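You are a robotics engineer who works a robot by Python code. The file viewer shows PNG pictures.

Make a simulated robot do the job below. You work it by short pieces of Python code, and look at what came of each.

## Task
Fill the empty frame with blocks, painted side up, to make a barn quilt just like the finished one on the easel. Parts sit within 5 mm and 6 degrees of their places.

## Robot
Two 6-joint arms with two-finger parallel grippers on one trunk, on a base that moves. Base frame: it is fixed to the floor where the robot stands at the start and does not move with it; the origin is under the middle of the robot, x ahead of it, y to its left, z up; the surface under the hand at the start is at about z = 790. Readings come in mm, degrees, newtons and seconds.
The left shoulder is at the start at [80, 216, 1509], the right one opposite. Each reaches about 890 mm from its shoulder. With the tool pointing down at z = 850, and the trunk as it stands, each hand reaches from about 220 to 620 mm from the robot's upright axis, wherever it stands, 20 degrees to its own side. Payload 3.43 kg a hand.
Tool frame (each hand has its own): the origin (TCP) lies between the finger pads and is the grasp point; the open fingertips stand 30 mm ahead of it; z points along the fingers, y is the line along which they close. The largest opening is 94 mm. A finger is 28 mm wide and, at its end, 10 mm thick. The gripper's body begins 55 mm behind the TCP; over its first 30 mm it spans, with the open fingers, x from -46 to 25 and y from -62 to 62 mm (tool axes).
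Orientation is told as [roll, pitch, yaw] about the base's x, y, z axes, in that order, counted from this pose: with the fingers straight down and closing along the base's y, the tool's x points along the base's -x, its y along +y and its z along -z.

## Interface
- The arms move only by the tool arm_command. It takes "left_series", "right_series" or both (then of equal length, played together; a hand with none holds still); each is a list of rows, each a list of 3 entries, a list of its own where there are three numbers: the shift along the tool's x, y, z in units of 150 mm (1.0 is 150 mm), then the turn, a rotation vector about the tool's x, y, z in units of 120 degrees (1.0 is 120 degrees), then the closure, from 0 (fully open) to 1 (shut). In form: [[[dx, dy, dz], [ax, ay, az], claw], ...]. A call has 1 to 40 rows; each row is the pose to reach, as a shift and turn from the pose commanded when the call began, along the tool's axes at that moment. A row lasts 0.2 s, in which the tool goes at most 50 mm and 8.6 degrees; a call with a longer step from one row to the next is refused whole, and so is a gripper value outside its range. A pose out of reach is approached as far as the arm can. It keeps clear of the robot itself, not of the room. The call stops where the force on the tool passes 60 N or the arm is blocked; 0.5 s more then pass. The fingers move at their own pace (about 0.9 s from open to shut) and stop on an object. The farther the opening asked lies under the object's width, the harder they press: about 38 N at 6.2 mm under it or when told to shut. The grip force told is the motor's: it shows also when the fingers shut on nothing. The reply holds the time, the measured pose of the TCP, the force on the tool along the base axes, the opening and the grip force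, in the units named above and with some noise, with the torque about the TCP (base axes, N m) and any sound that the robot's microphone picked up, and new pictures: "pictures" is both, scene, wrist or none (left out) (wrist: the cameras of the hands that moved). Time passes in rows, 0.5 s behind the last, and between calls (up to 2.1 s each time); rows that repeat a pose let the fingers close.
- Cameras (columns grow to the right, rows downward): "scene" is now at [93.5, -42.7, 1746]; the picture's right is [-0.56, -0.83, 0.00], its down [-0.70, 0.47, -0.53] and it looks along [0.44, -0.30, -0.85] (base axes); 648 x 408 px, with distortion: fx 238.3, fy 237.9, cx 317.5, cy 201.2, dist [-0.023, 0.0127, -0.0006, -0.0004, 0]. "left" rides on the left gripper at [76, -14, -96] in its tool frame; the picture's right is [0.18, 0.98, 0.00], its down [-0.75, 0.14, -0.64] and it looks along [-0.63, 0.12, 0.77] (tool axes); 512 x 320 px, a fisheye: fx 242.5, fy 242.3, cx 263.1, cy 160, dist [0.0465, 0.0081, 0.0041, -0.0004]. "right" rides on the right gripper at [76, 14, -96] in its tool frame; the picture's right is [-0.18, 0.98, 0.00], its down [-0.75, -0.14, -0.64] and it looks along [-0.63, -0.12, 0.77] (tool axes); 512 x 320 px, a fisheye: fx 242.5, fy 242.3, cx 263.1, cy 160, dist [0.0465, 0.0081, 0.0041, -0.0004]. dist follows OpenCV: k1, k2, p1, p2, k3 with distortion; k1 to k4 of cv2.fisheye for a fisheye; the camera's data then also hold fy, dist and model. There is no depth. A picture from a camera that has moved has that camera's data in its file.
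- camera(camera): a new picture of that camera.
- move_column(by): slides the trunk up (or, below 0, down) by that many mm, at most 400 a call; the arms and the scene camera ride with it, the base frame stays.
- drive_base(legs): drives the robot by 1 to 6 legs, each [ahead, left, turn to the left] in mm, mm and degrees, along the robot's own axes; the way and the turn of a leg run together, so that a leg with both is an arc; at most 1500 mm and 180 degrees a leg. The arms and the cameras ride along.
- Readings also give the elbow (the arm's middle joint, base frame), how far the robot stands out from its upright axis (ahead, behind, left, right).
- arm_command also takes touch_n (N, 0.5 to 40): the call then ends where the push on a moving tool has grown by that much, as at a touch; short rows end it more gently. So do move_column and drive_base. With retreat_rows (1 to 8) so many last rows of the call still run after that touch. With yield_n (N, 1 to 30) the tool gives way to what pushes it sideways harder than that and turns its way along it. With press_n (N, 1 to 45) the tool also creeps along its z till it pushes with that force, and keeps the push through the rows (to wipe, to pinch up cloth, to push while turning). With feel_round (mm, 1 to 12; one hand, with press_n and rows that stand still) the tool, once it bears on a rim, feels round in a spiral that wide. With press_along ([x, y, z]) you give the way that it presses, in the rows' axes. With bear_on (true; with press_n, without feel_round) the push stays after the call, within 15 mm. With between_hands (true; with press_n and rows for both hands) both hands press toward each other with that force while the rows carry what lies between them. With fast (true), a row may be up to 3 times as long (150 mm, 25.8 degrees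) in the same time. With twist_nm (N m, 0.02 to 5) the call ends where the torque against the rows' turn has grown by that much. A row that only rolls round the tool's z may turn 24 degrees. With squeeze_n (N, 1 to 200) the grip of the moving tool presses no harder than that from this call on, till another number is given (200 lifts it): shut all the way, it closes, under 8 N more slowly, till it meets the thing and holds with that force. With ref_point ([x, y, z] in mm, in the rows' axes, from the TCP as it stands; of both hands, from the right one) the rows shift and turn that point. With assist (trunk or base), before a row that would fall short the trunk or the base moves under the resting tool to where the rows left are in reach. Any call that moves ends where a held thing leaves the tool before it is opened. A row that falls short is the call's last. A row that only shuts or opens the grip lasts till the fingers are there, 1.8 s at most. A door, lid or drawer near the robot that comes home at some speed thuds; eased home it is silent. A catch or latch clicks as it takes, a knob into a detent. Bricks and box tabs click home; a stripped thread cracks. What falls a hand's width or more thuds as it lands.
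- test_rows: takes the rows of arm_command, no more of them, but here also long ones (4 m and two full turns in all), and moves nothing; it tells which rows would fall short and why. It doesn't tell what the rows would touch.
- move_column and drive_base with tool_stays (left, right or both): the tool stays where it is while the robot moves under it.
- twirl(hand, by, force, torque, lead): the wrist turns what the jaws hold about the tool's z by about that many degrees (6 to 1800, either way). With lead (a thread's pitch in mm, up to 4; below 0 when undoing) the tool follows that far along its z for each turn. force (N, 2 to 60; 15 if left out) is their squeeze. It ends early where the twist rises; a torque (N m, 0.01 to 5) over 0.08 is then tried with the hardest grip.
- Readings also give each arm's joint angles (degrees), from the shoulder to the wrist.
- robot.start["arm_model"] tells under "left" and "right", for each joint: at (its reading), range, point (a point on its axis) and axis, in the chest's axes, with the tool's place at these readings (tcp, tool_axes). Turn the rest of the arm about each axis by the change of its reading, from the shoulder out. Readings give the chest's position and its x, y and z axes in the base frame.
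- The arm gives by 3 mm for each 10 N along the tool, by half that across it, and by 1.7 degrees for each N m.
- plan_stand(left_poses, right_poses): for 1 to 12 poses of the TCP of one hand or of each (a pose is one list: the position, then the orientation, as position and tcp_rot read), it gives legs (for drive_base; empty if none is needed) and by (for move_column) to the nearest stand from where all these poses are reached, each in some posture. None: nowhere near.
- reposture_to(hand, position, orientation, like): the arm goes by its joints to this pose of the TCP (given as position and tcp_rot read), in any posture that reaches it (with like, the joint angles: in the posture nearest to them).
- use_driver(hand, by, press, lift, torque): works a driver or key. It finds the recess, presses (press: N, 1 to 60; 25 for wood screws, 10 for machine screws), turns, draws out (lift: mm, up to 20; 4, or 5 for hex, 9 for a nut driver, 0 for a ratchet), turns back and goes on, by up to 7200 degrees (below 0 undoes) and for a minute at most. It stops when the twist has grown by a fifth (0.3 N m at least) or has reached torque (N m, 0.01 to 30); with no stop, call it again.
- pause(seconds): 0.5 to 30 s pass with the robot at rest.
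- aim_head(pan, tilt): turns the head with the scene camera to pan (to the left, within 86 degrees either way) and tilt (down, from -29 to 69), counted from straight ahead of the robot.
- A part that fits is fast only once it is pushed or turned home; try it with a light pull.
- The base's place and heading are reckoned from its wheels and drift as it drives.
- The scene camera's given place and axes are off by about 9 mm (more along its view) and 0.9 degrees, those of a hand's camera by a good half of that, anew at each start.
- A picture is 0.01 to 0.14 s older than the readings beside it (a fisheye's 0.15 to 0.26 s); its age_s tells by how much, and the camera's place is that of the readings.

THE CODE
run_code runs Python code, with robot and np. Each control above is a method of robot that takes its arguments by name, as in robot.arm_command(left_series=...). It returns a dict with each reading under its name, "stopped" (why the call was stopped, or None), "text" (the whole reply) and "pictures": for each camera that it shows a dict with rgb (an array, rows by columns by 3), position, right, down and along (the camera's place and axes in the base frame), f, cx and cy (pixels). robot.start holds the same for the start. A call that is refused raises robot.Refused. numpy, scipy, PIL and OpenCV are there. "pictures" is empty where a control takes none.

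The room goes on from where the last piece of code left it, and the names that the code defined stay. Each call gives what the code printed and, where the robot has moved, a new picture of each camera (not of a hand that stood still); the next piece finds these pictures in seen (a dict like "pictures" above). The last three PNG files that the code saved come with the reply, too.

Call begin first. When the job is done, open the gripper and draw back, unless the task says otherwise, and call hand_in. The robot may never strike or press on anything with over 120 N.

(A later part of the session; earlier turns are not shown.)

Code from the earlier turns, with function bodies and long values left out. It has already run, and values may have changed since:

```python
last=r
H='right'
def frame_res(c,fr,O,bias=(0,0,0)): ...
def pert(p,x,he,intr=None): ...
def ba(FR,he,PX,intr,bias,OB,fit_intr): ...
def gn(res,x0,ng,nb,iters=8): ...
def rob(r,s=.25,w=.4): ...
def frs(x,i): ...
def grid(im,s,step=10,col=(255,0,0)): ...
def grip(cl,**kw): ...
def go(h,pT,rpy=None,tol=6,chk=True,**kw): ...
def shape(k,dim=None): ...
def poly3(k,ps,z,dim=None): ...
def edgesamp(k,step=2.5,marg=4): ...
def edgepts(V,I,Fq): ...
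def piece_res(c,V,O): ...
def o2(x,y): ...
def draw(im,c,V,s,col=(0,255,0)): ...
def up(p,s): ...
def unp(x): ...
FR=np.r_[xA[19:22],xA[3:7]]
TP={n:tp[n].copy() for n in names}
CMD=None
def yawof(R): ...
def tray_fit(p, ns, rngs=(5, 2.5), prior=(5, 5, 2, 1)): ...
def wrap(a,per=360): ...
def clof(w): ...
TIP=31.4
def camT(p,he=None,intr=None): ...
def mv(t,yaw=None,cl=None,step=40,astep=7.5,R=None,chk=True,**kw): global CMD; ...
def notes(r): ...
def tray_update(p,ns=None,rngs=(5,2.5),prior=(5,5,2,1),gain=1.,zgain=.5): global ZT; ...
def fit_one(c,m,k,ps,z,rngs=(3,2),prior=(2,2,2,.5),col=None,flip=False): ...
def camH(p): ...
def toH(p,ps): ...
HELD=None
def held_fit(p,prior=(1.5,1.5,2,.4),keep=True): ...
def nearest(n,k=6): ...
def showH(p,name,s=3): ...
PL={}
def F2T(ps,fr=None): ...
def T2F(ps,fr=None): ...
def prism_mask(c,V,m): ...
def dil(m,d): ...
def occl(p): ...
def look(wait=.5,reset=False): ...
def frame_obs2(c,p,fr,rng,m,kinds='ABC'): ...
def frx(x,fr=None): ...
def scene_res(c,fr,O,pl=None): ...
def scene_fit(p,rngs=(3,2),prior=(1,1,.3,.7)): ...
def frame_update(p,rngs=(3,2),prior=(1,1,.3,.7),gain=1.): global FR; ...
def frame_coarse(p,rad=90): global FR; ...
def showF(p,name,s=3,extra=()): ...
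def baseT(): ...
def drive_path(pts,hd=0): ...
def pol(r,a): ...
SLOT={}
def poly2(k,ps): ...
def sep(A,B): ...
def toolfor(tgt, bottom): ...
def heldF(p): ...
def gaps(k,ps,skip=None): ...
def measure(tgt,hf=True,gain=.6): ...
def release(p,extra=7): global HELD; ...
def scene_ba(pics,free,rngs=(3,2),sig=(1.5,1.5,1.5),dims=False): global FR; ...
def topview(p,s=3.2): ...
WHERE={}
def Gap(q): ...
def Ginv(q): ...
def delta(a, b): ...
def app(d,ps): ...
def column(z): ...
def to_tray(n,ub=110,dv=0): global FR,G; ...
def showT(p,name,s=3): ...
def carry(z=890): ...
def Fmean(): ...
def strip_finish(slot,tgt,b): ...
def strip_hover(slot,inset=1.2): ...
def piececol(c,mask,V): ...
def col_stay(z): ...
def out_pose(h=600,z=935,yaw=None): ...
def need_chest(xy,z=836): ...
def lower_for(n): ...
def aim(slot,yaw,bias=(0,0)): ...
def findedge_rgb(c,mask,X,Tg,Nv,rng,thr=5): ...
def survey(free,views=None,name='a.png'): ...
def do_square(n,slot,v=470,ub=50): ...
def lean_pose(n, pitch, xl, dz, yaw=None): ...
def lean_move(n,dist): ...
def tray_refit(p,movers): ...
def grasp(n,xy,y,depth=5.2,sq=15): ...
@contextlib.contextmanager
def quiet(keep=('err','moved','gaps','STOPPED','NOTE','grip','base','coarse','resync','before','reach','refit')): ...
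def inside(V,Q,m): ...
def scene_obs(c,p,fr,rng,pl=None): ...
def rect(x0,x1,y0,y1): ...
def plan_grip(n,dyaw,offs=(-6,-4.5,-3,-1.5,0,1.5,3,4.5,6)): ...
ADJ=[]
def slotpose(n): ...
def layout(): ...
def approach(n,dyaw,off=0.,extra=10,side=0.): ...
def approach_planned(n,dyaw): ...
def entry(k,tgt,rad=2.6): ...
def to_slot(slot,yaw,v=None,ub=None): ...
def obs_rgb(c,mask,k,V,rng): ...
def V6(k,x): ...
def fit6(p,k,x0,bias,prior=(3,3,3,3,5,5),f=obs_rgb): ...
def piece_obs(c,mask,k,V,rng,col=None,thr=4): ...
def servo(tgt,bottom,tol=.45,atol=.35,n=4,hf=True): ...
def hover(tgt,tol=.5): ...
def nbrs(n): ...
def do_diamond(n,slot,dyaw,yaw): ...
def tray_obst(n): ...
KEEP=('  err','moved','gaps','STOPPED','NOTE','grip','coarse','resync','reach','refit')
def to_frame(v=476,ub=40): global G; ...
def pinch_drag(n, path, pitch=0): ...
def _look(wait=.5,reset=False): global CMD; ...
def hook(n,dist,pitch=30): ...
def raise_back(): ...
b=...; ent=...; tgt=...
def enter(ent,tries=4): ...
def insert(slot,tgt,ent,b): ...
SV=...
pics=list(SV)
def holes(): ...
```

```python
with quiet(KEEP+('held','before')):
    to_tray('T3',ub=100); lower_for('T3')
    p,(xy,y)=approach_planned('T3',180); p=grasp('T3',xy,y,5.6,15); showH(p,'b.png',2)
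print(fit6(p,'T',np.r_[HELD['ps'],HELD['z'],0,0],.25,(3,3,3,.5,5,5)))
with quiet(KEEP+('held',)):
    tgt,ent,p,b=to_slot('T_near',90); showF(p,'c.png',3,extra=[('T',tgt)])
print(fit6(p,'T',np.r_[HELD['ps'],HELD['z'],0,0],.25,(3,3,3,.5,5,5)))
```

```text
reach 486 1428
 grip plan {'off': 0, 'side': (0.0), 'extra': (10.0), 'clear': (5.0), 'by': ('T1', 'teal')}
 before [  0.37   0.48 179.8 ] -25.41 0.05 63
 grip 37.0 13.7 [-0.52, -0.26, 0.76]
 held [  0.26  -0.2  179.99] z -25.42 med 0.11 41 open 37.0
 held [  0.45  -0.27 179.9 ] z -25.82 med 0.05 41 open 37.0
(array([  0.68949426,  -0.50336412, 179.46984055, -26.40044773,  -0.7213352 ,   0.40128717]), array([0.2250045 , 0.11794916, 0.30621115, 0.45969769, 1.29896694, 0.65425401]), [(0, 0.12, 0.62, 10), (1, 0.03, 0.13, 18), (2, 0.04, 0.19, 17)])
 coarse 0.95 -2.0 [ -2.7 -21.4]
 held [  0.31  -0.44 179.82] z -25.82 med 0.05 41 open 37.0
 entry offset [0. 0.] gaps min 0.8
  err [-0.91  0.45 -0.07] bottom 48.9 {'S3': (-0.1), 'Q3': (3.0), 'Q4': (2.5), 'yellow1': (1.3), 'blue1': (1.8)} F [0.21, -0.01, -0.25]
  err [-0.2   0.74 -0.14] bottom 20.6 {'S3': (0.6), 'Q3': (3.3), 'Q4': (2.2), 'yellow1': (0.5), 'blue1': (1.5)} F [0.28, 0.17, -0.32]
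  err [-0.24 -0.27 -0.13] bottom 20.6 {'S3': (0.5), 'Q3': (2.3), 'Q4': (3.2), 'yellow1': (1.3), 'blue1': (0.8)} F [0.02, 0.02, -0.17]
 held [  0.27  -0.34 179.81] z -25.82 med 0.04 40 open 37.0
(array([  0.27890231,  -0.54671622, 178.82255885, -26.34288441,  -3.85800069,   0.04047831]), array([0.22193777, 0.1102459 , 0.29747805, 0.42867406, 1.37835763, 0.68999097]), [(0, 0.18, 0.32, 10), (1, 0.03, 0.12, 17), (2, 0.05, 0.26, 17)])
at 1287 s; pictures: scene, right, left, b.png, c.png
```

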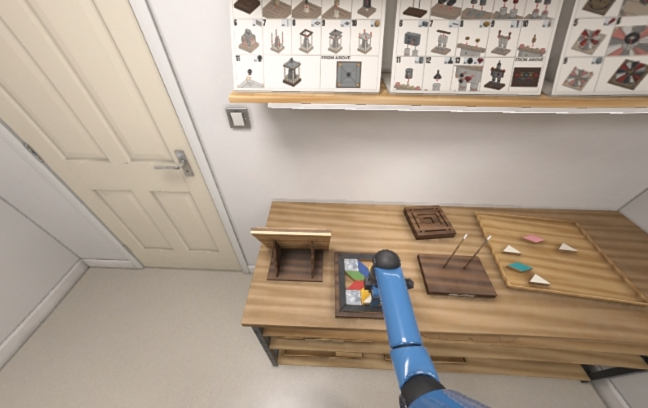

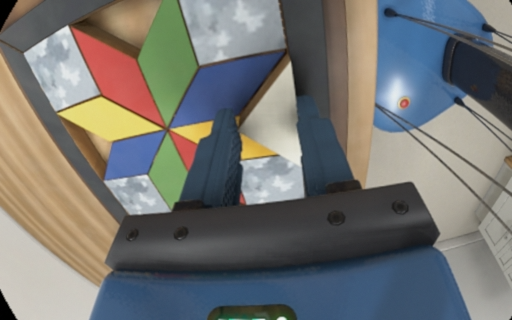

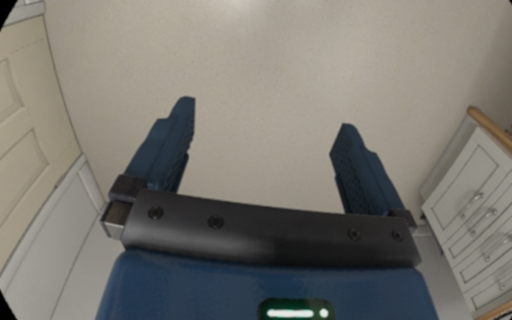

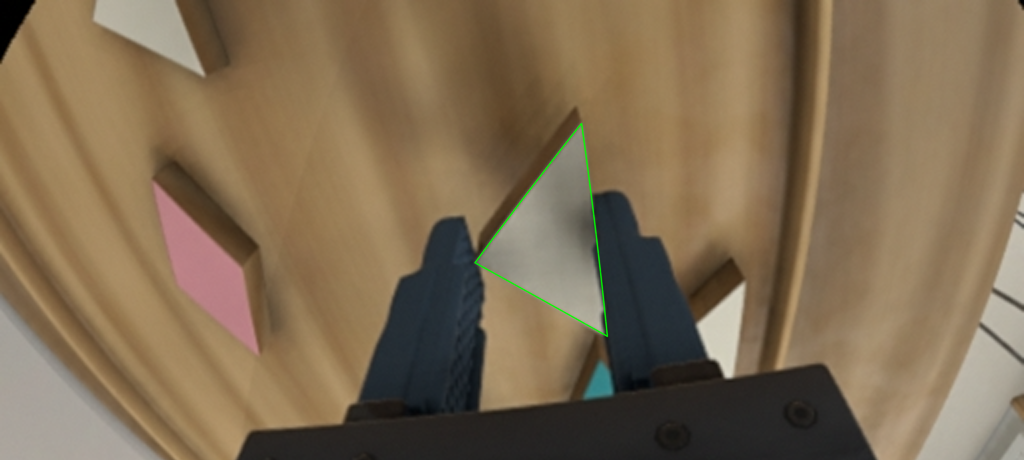

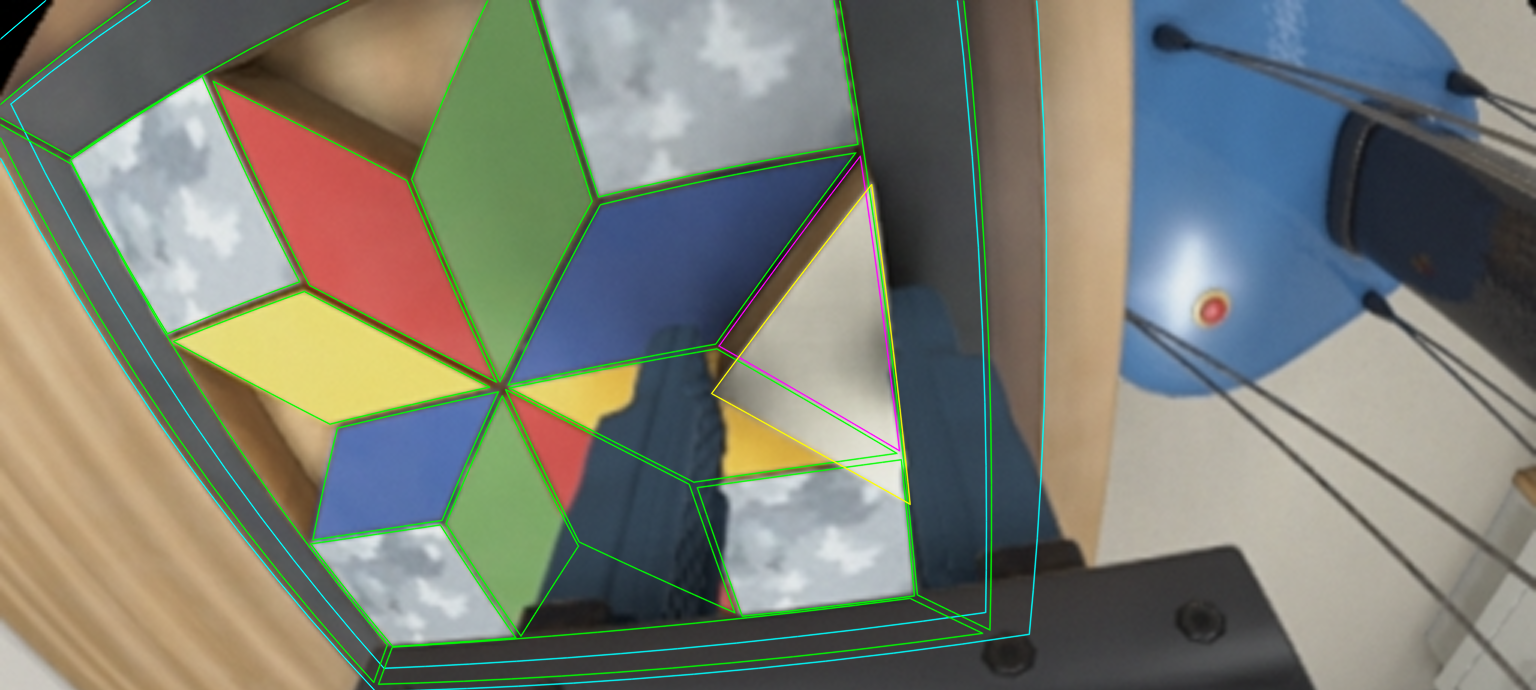

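```python
with quiet(KEEP+('held',)):
    n=insert('T_near',tgt,ent,b); SV=survey([n],name='a.png')
```

```text
err [-0.15 -0.24 -0.12] bottom 20.7 {'S3': (0.6), 'Q3': (2.3), 'Q4': (3.2), 'yellow1': (1.2), 'blue1': (0.8)} F [0.04, 0.14, -0.01]
  err [ 0.29 -1.58 -0.13] bottom 14.0 {'S3': (1.0), 'Q3': (1.0), 'yellow1': (1.9), 'blue1': (-0.5)} F [0.18, 0.03, 0.1]
 held [  0.26  -0.39 179.67] z -25.82 med 0.06 40 open 37.0
  err [-0.64 -0.88 -0.12] bottom 7.7 {'S3': (0.1), 'Q3': (1.8), 'Q4': (3.8), 'yellow1': (2.0), 'blue1': (0.7)} F [0.1, -0.07, -0.57]
  err [-0.46 -0.71 -0.11] bottom 7.0 {'S3': (0.3), 'Q3': (1.8), 'Q4': (3.7), 'yellow1': (1.8), 'blue1': (0.7)} F [0.16, -0.14, -0.1]
  err [ 0.59  0.12 -0.13] bottom 6.6 {'S3': (1.4), 'Q3': (2.7), 'Q4': (2.8), 'yellow1': (0.4), 'blue1': (0.5)} F [0.2, 0.25, -0.19]
 T3      T_near     moved [-0.37 -0.37  0.12] off slot [-0.05 -0.49  0.14] sd [0.13 0.18 0.28] pts 83
   gaps {'S3': 1.0, 'Q3': 2.3, 'Q4': 3.2, 'yellow1': 0.9, 'blue1': 0.6}
at 1302 s; pictures: scene, right, a.png
```

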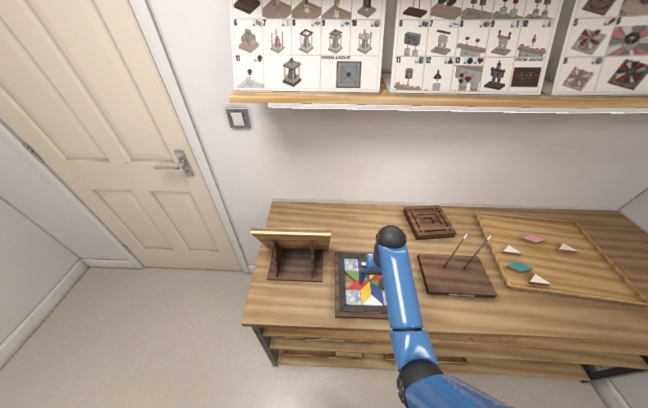

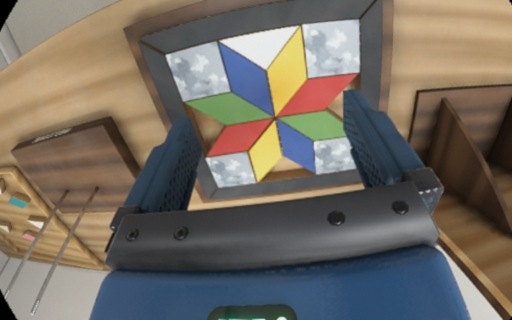

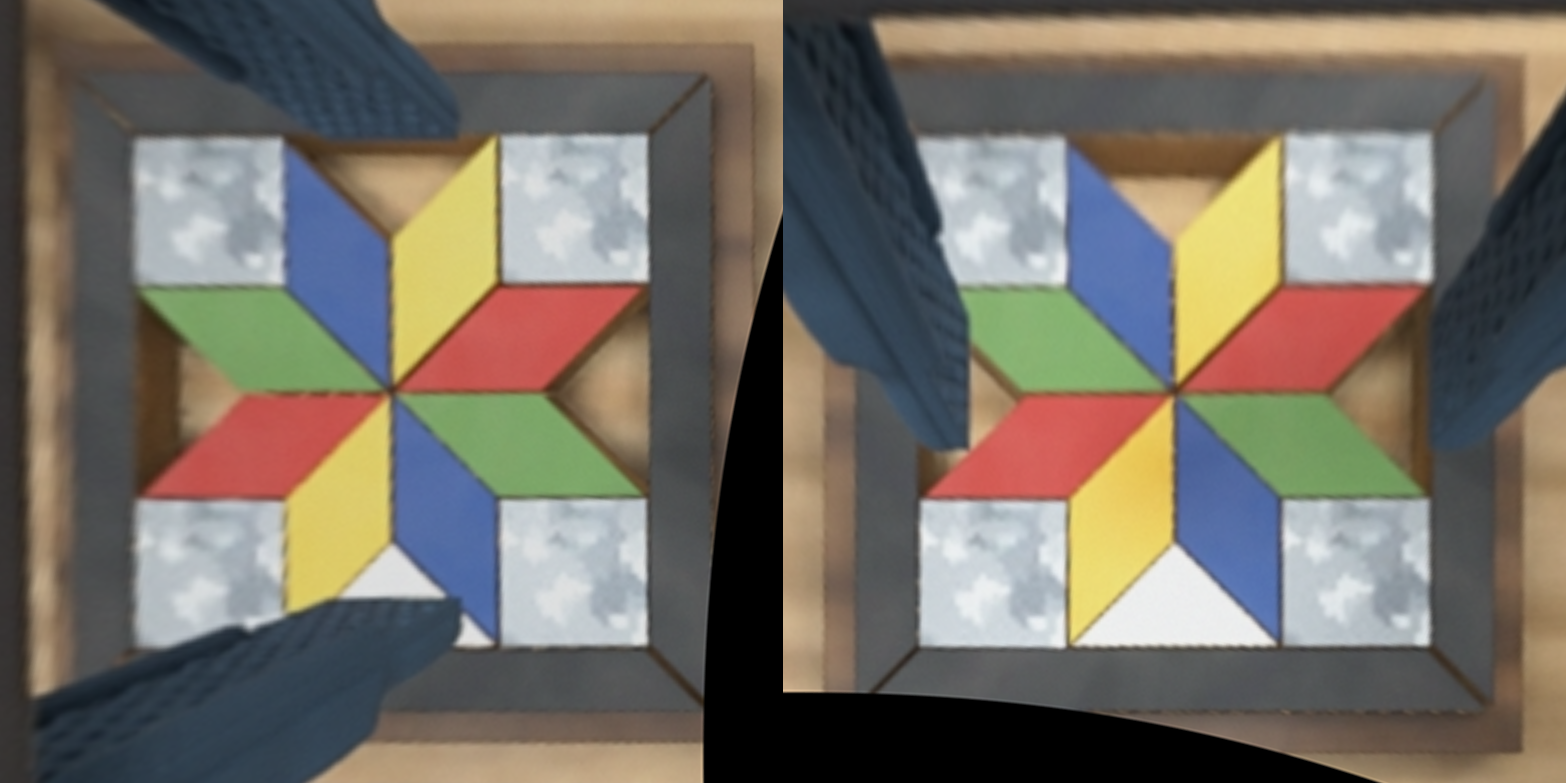

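```python
import inspect
print(TP.keys()); print({k:np.round(v,1) for k,v in TP.items() if k[0]=='T'})
with quiet(KEEP+('held','before')):
    SV=survey(['green1','red1','blue1','T3'],name='a.png')
holes()
for n in PL: print(n,WHERE[n],np.round(slotpose(n)-SLOT[WHERE[n]],2))
```

```text
dict_keys(['T1', 'teal', 'T2', 'pink', 'T4'])
{'T1': array([ 465.3, -558.1, -116.8]), 'T2': array([ 604.9, -578.7, -117.4]), 'T4': array([ 536.6, -816.1, -116.7])}
 green1  D5_green   moved [-0.02  0.02  0.11] off slot [-0.11 -0.04  0.22] sd [1.07 1.08 0.55] pts 36
 red1    D6_red     moved [0.01 0.01 0.  ] off slot [-0.36 -0.02  0.32] sd [1.08 1.07 0.53] pts 36
 blue1   D4_blue    moved [0. 0. 0.] off slot [-0.69 -0.03  0.42] sd [1.5 1.5 1.5] pts 0
 T3      T_near     moved [ 0.07 -0.05 -0.02] off slot [ 0.02 -0.54  0.11] sd [0.13 0.18 0.27] pts 84
   gaps {'S3': 1.1, 'Q3': 2.2, 'Q4': 3.3, 'yellow1': 0.9, 'blue1': 0.5}
 layout min gap 0.85
T_far [-0.13  1.14  0.12] {'S_far': 1.07, 'D0_blue': 1.55, 'D7_yellow': 1.17}
T_left [-1.31 -0.03  0.03] {'S_left': 0.85, 'D1_green': 0.87, 'D2_red': 1.09}
T_right [-0.13 -0.08  0.16] {'S_right': 1.14, 'D5_green': 1.31, 'D6_red': 1.24}
S2 S_right [0.11 0.   0.13]
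S1 S_left [ 0.49 -0.31 -0.14]
S3 S_near [0.14 0.57 0.11]
S4 S_far [-0.1  -0.05 -0.18]
Q2 Q_fr [ 0.6  -0.93  0.39]
Q1 Q_fl [-0.25  0.55  0.21]
Q3 Q_nr [-0.06 -0.35  0.36]
Q4 Q_nl [-0.61  0.3  -0.26]
yellow2 D7_yellow [0.82 0.14 0.4 ]
red1 D6_red [-0.36 -0.02  0.32]
yellow1 D3_yellow [-0.79 -0.3   0.03]
green1 D5_green [-0.11 -0.04  0.22]
red2 D2_red [-0.39 -1.   -0.36]
blue1 D4_blue [-0.69 -0.03  0.42]
blue2 D0_blue [-1.13  0.42  0.32]
green2 D1_green [-0.88  0.62  0.45]
T3 T_near [ 0.02 -0.54  0.11]
at 1309 s; pictures: scene, a.png
```

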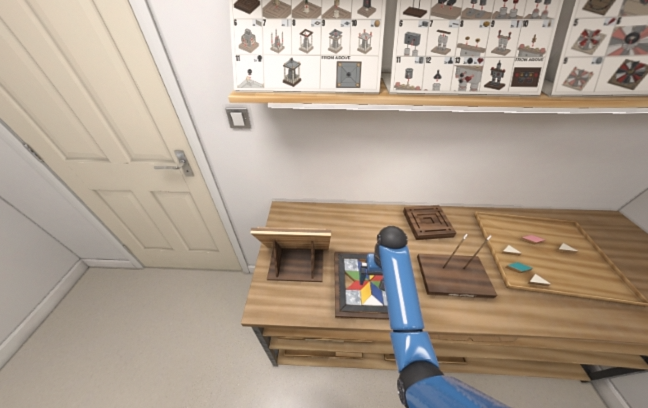

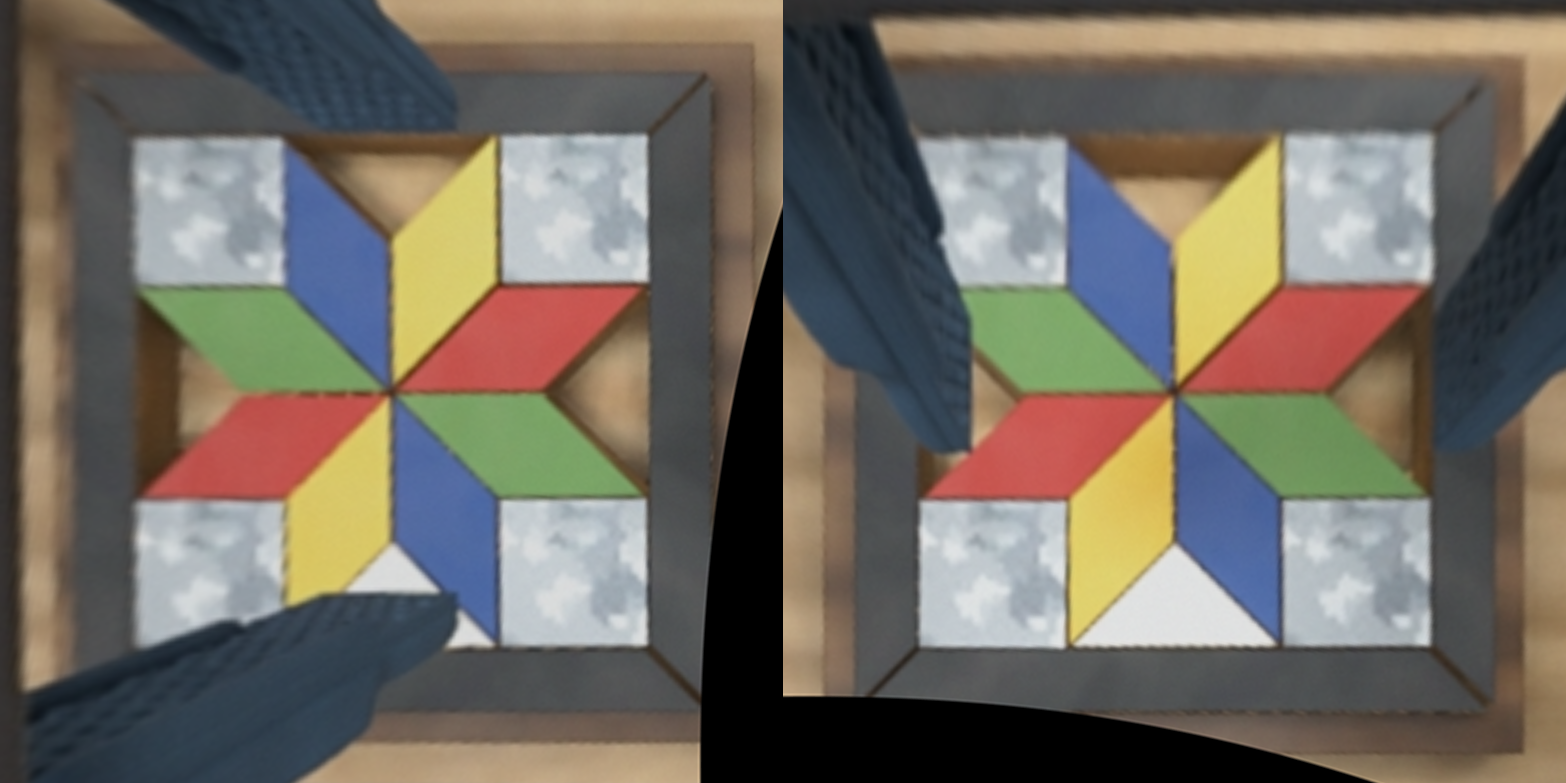

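```python
for n in ['T1','T2','T4']:
    for dy in (0,180):
        try: print(n,dy,plan_grip(n,dy))
        except Exception as e: print(n,dy,e)
```

```text
T1 0 {'off': 0, 'side': np.float64(-0.5), 'extra': np.float64(9.0), 'clear': np.float64(3.9), 'by': ('teal', 'rim_near')}
T1 180 {'off': 0, 'side': np.float64(0.5), 'extra': np.float64(9.0), 'clear': np.float64(3.9), 'by': ('rim_near', 'teal')}
T2 0 {'off': 0, 'side': np.float64(0.0), 'extra': np.float64(10.0), 'clear': np.float64(5.0), 'by': ('rim_left', 'teal')}
T2 180 {'off': 0, 'side': np.float64(0.0), 'extra': np.float64(10.0), 'clear': np.float64(5.0), 'by': ('teal', 'rim_left')}
T4 0 {'off': 0, 'side': np.float64(0.0), 'extra': np.float64(10.0), 'clear': np.float64(5.0), 'by': ('pink', 'pink')}
T4 180 {'off': 0, 'side': np.float64(0.0), 'extra': np.float64(10.0), 'clear': np.float64(5.0), 'by': ('pink', 'pink')}
at 1309 s; pictures: none, as the robot has not moved
```

```python
n='T1'
with quiet(KEEP+('held','before')):
    to_tray(n,ub=100); lower_for(n)
    p,(xy,y)=approach_planned(n,180); p=grasp(n,xy,y,5.6,15)
showH(p,'a.png'); print(HELD)
```

```text
reach 437 1428
 grip plan {'off': 0, 'side': (0.5), 'extra': (9.0), 'clear': (3.9), 'by': ('rim_near', 'teal')}
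 before [ -0.43  -0.5  179.94] -26.76 0.04 63
 grip 37.0 14.6 [-0.32, 0.36, 0.46]
 held [ -0.54  -0.17 180.32] z -26.77 med 0.09 41 open 37.0
 held [ -0.35  -0.26 180.17] z -27.17 med 0.05 40 open 37.0
{'n': 'T1', 'ps': array([ -0.34980599,  -0.25607359, 180.173571  ]), 'z': np.float64(-27.171692430217696), 'from': array([ 475.64734249, -544.50816586, -116.30531465])}
at 1328 s; pictures: scene, right, left, a.png
```

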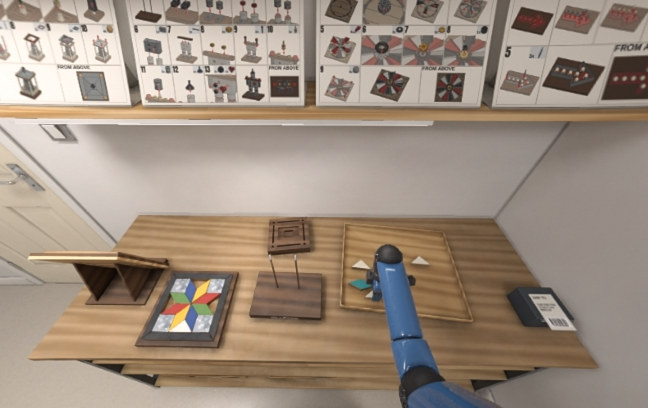

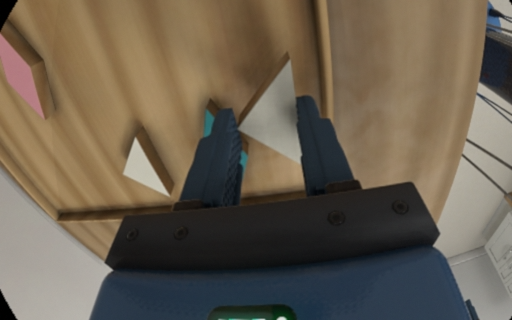

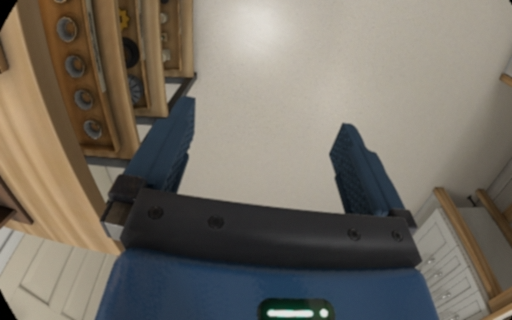

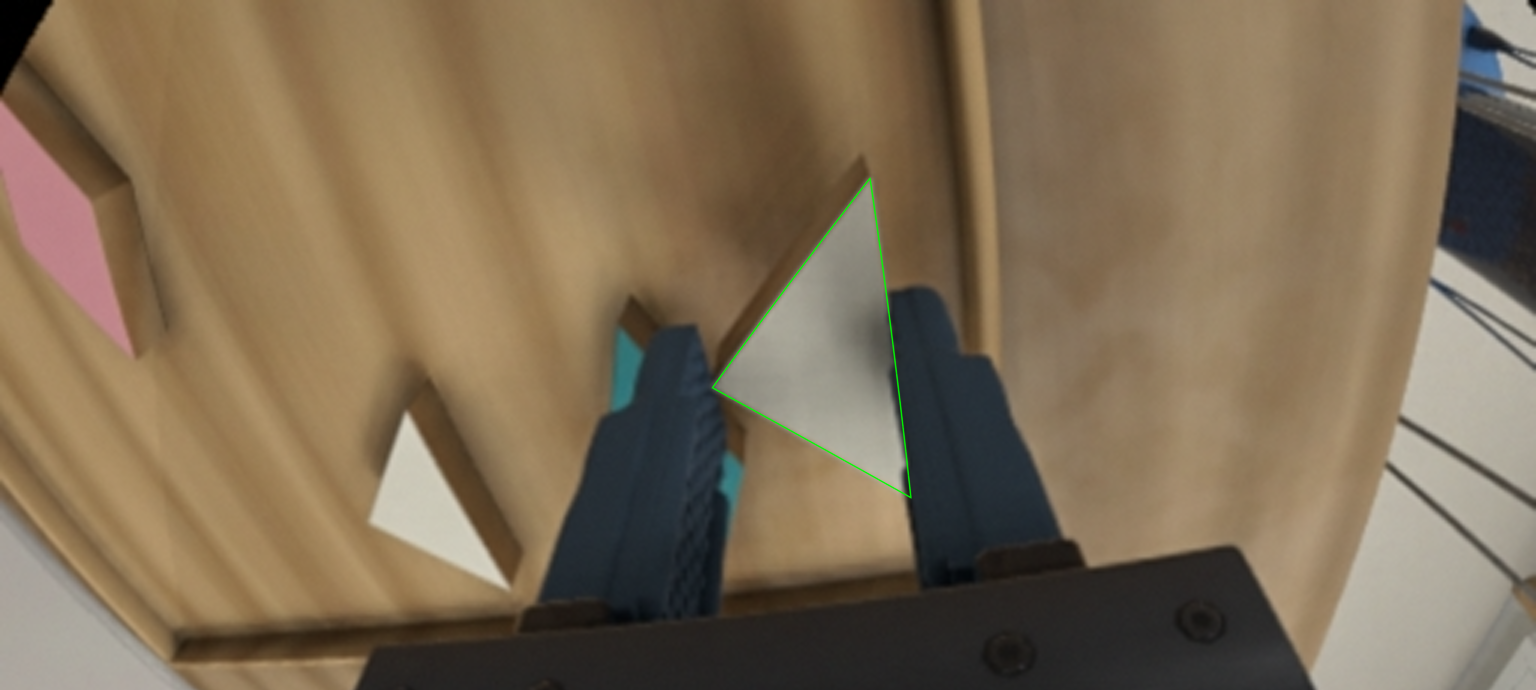

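```python
slot='T_left'; yaw=0
with quiet(KEEP+('held','before')):
    lay=layout()[slot]
    raise_back(); p=to_frame(v=490+.5*lay[1],ub=float(np.clip(45+.3*lay[0],20,70)))
    tgt=lay.copy(); want=yaw+HELD['ps'][2]; tgt[2]=want+wrap(tgt[2]-want,360)
    assert abs(wrap(tgt[2]-want))<5,(tgt,want)
    ent,g=entry('T',tgt); print(' held tgt',tgt,ent,g)
    t,y=toolfor(ent+[0,-45,0],35); mv(t,y,step=30); p,e,b=measure(ent,False)
print(tgt,ent,g,e,b)
showF(p,'c.png',3,extra=[('T',tgt)])
```

```text
coarse 0.92 -2.0 [  1.8 -20. ]
 held [ -0.6   -0.48 179.92] z -27.17 med 0.04 41 open 37.0
 entry offset [0. 0.] gaps min 0.85
 held tgt [ -1.30857621  75.29033394 180.03097674] [ -1.30857621  75.29033394 180.03097674] 0.8509226034613064
  err [  0.16 -44.91   0.15] bottom 33.8 {'Q1': (3.3), 'Q4': (1.8), 'red2': (-30.5), 'green2': (-30.6)} F [0.33, 0.03, -0.29]
[ -1.30857621  75.29033394 180.03097674] [ -1.30857621  75.29033394 180.03097674] 0.8509226034613064 [  0.16140018 -44.90983369   0.15245614] 33.81153230822713
at 1341 s; pictures: scene, right, left, c.png
```

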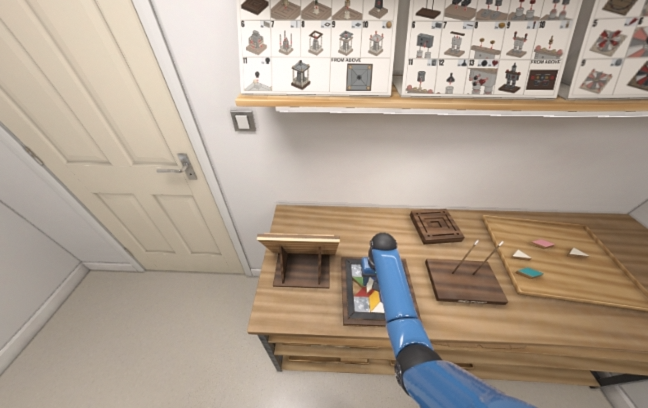

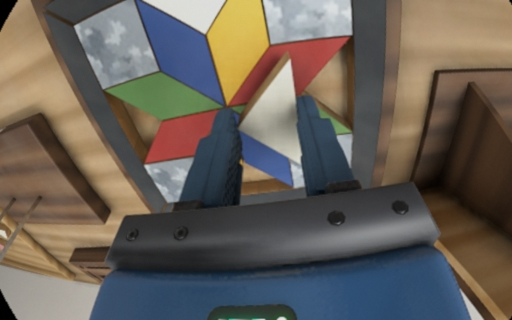

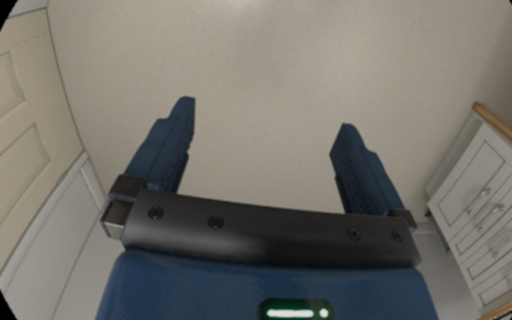

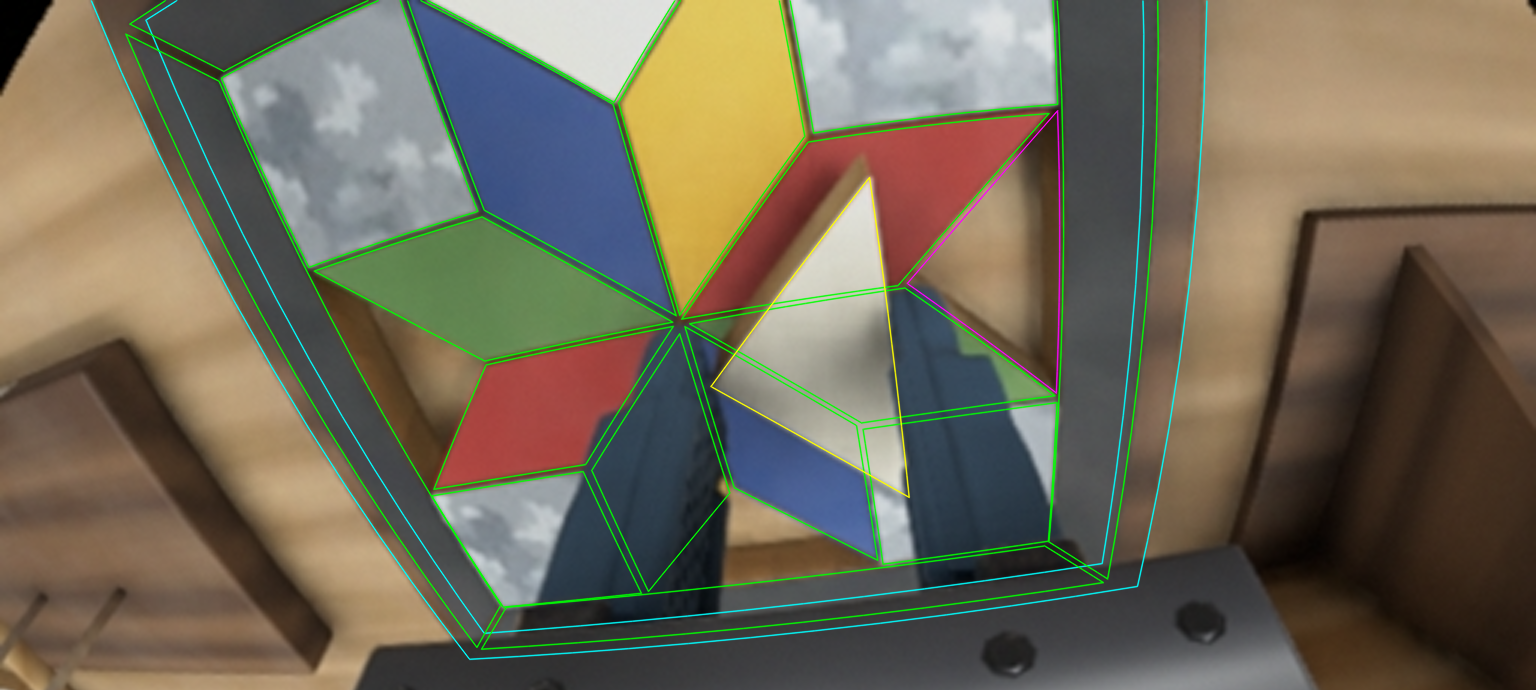

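```python
with quiet(KEEP+('held','before')):
    t,y=toolfor(ent,24); r=mv(t,y,step=4,touch_n=2.5); print(' held stop',r['stopped'])
    assert not r['stopped']
    p,e,b=servo(ent,21,.4,.45,n=7,hf=False); held_fit(p,keep=False,prior=(1,1,1,.05))
print(e,b)
showF(p,'c.png',3,extra=[('T',tgt)])
```

```text
held stop None
  err [-0.01 -0.14  0.21] bottom 23.3 {'S1': (0.9), 'Q1': (3.3), 'Q4': (1.4), 'red2': (0.8), 'green2': (0.9)} F [0.0, -0.13, -0.14]
 held [ -0.72  -0.32 179.98] z -27.17 med 0.06 40 open 37.0
[-0.00575898 -0.14189905  0.20987388] 23.25473671806401
at 1344 s; pictures: scene, right, c.png
```

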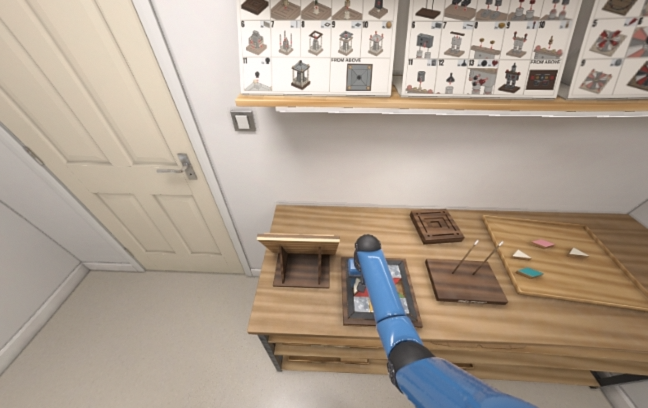

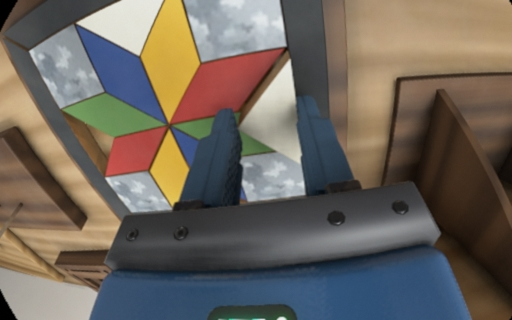

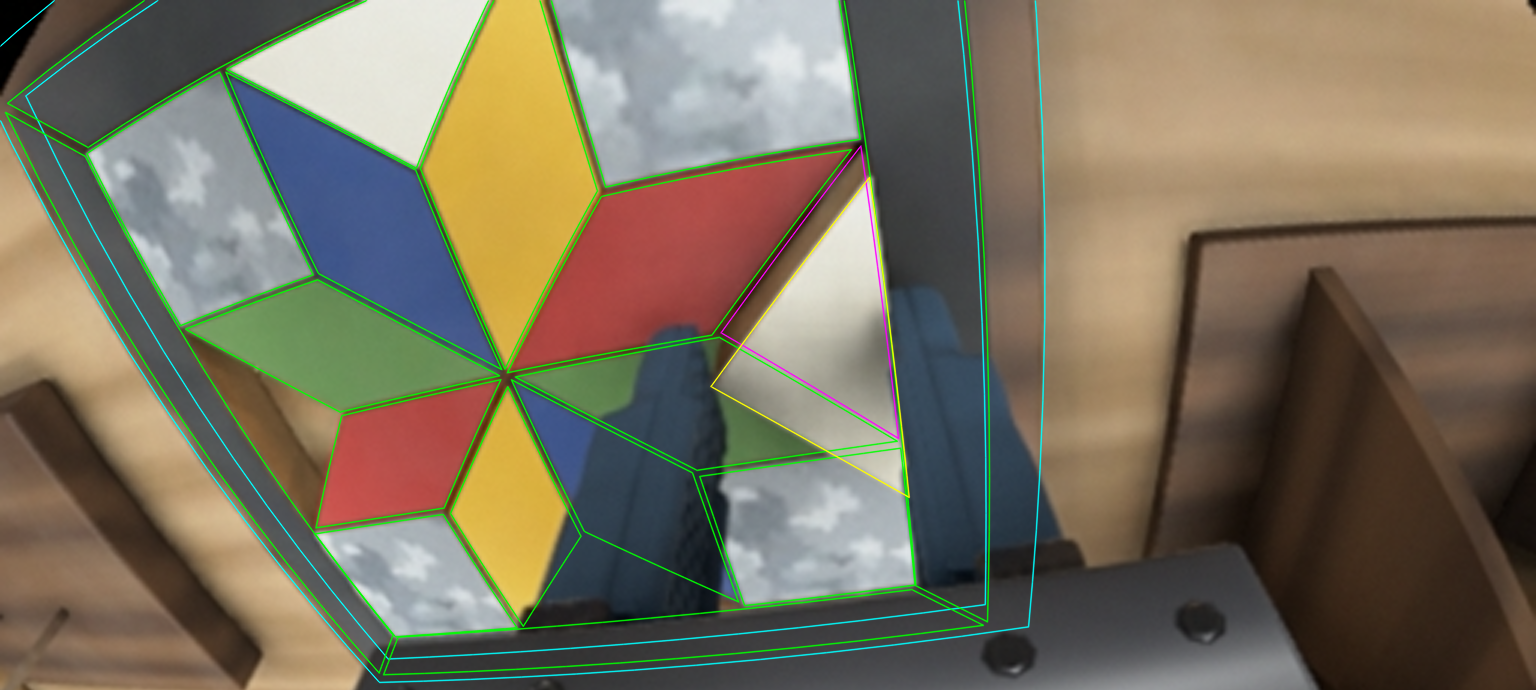

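```python
with quiet(KEEP+('held','before')):
    n=insert(slot,tgt,ent,b)
    mv([*F2T([-1,25,0])[:2],CMD[0][2]],step=15)
    SV=survey([n],name='a.png')
```

```text
err [-0.06 -0.24  0.2 ] bottom 23.2 {'S1': (1.0), 'Q1': (3.4), 'Q4': (1.3), 'red2': (0.7), 'green2': (0.9)} F [-0.23, 0.01, 0.04]
STOPPED stopped in row 7 (right hand): the force on the tool changed by as much as was asked; the commanded pose now lies on the row's line, as far along as the tool got
  err [-0.1   0.86 -0.16] bottom 16.2 {'S1': (0.1), 'Q1': (3.3), 'Q4': (1.6), 'red2': (1.7), 'green2': (1.4)} F [-0.01, -0.14, -0.25]
 held [ -0.7   -0.37 179.91] z -27.17 med 0.08 40 open 37.0
  err [ 0.15  0.96 -0.19] bottom 18.9 {'S1': (-0.0), 'Q1': (3.0), 'Q4': (1.9), 'red2': (2.0), 'green2': (1.3)} F [0.01, 0.26, -0.37]
  err [ 0.2  -0.04 -0.17] bottom 19.7 {'S1': (1.0), 'Q1': (3.0), 'Q4': (1.7), 'red2': (1.3), 'green2': (0.6)} F [-0.14, -0.14, 0.06]
  err [-0.52  0.29 -0.17] bottom 12.7 {'S1': (0.7), 'Q1': (3.7), 'Q4': (1.0), 'red2': (1.0), 'green2': (1.3)} F [-0.06, 0.55, 0.23]
 held [ -0.69  -0.39 179.87] z -27.17 med 0.07 41 open 37.0
  err [-0.14  0.6  -0.17] bottom 5.8 {'S1': (0.4), 'Q1': (3.3), 'Q4': (1.4), 'red2': (1.5), 'green2': (1.3)} F [0.56, 0.0, -0.35]
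 T1      T_left     moved [0.2  0.1  0.11] off slot [-1.26  0.67 -0.02] sd [0.24 0.18 0.41] pts 81
   gaps {'S1': 0.2, 'Q1': 3.2, 'Q4': 1.5, 'red2': 1.7, 'green2': 1.3}
at 1364 s; pictures: scene, right, a.png
```

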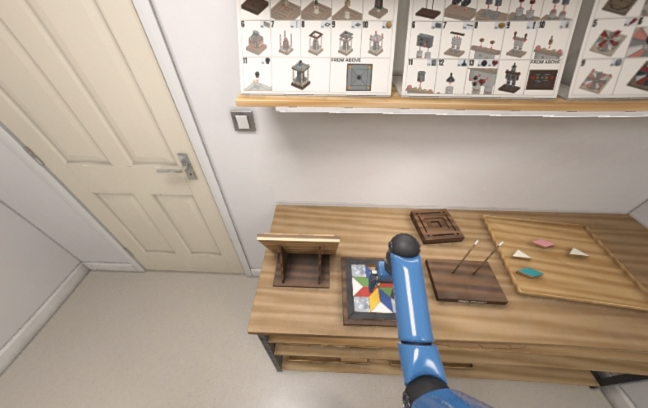

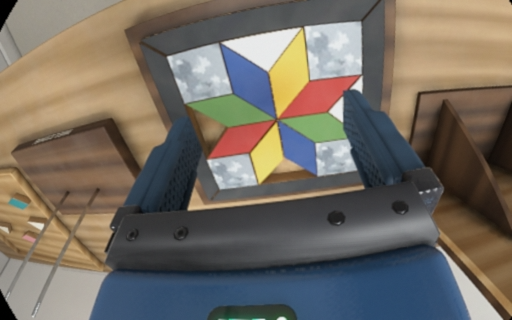

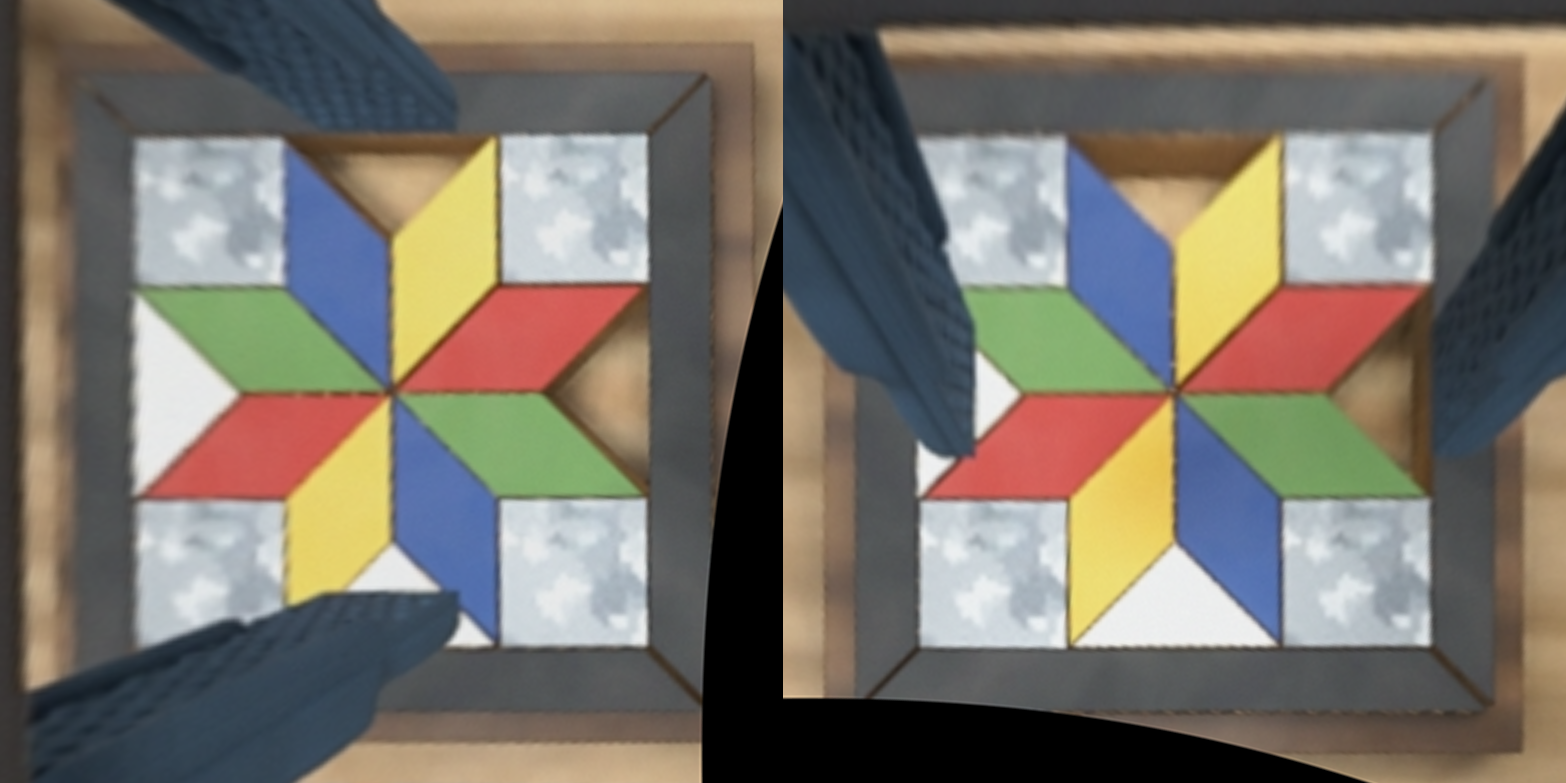

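```python
n='T2'
with quiet(KEEP+('held','before')):
    to_tray(n,ub=118); lower_for(n)
    p,(xy,y)=approach_planned(n,0)
showT(p,'a.png'); print(xy,y,last['chest position'],last[H+'_elbow'] if H+'_elbow' in last else '')
```

```text
reach 547 1420.9856915464995
 grip plan {'off': 0, 'side': (0.0), 'extra': (10.0), 'clear': (5.0), 'by': ('rim_left', 'teal')}
[ 611.77427359 -576.79939522] -117.86470588919383 [34.2, -178.1, 1427.1] [131.1, -566.2, 1163.6]
at 1379 s; pictures: scene, right, left, a.png
```

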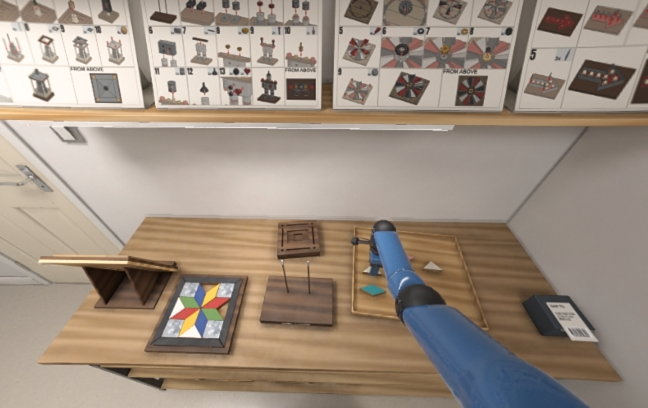

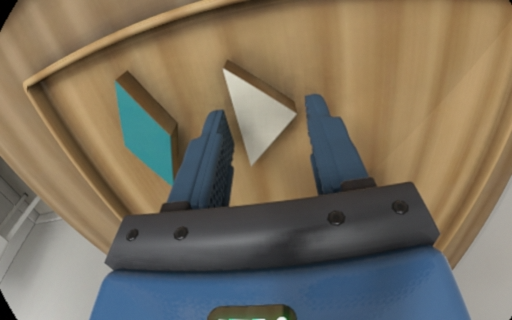

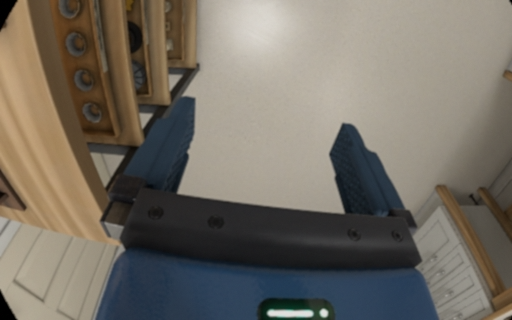

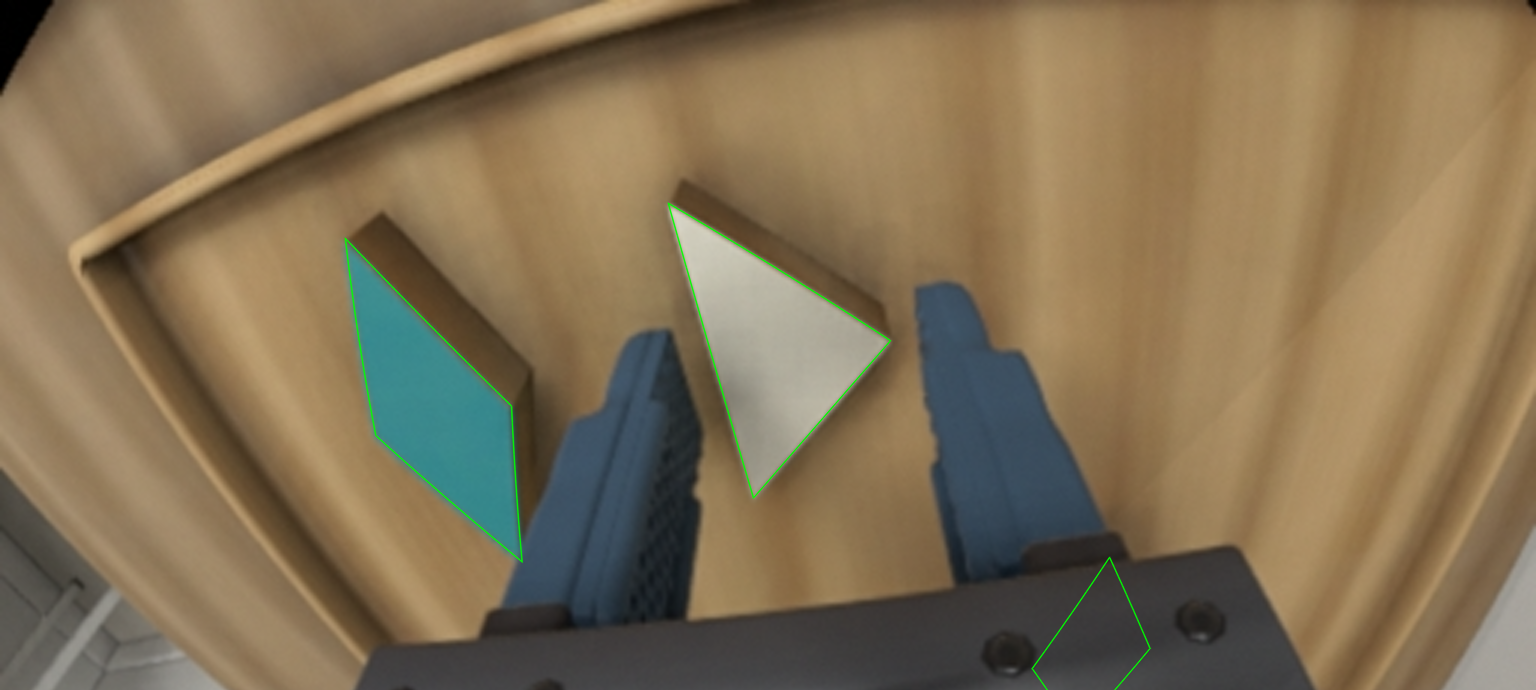

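```python
slot='T_far'
with quiet(KEEP+('held','before')):
    p=grasp(n,xy,y,5.6,15)
    tgt,ent,p,b=to_slot(slot,90)
showF(p,'c.png',3,extra=[('T',tgt)])
```

```text
before [-0.62 -0.46  0.13] -26.62 0.04 63
 grip 36.9 13.5 [-0.23, 0.31, 0.97]
 held [-0.91 -0.44  0.05] z -26.64 med 0.17 48 open 36.9
 held [-0.68 -0.47  0.06] z -27.04 med 0.08 47 open 36.9
 coarse 0.92 -2.0 [ -0.1 -16.2]
 held [-0.49 -0.25  0.31] z -27.04 med 0.08 47 open 36.9
 entry offset [-0.2  0.2] gaps min 1.18
  err [ 0.03  0.03 -0.11] bottom 49.4 {'S4': (1.3), 'Q1': (1.6), 'yellow2': (1.1), 'blue2': (1.2)} F [0.39, -0.19, -0.5]
  err [ 0.47  0.33 -0.11] bottom 20.5 {'S4': (0.9), 'Q1': (1.3), 'yellow2': (1.7), 'blue2': (1.3)} F [0.08, 0.14, -0.33]
  err [ 0.67 -0.74 -0.12] bottom 21.1 {'S4': (0.7), 'Q2': (3.6), 'Q1': (2.3), 'yellow2': (1.0), 'blue2': (2.2)} F [-0.02, -0.13, -0.26]
  err [0.07 0.24 0.2 ] bottom 20.9 {'S4': (1.1), 'Q1': (1.2), 'yellow2': (1.5), 'blue2': (1.2)} F [0.05, 0.23, -0.22]
 held [-0.46 -0.26  0.18] z -27.04 med 0.1 48 open 36.9
at 1403 s; pictures: scene, right, left, c.png
```

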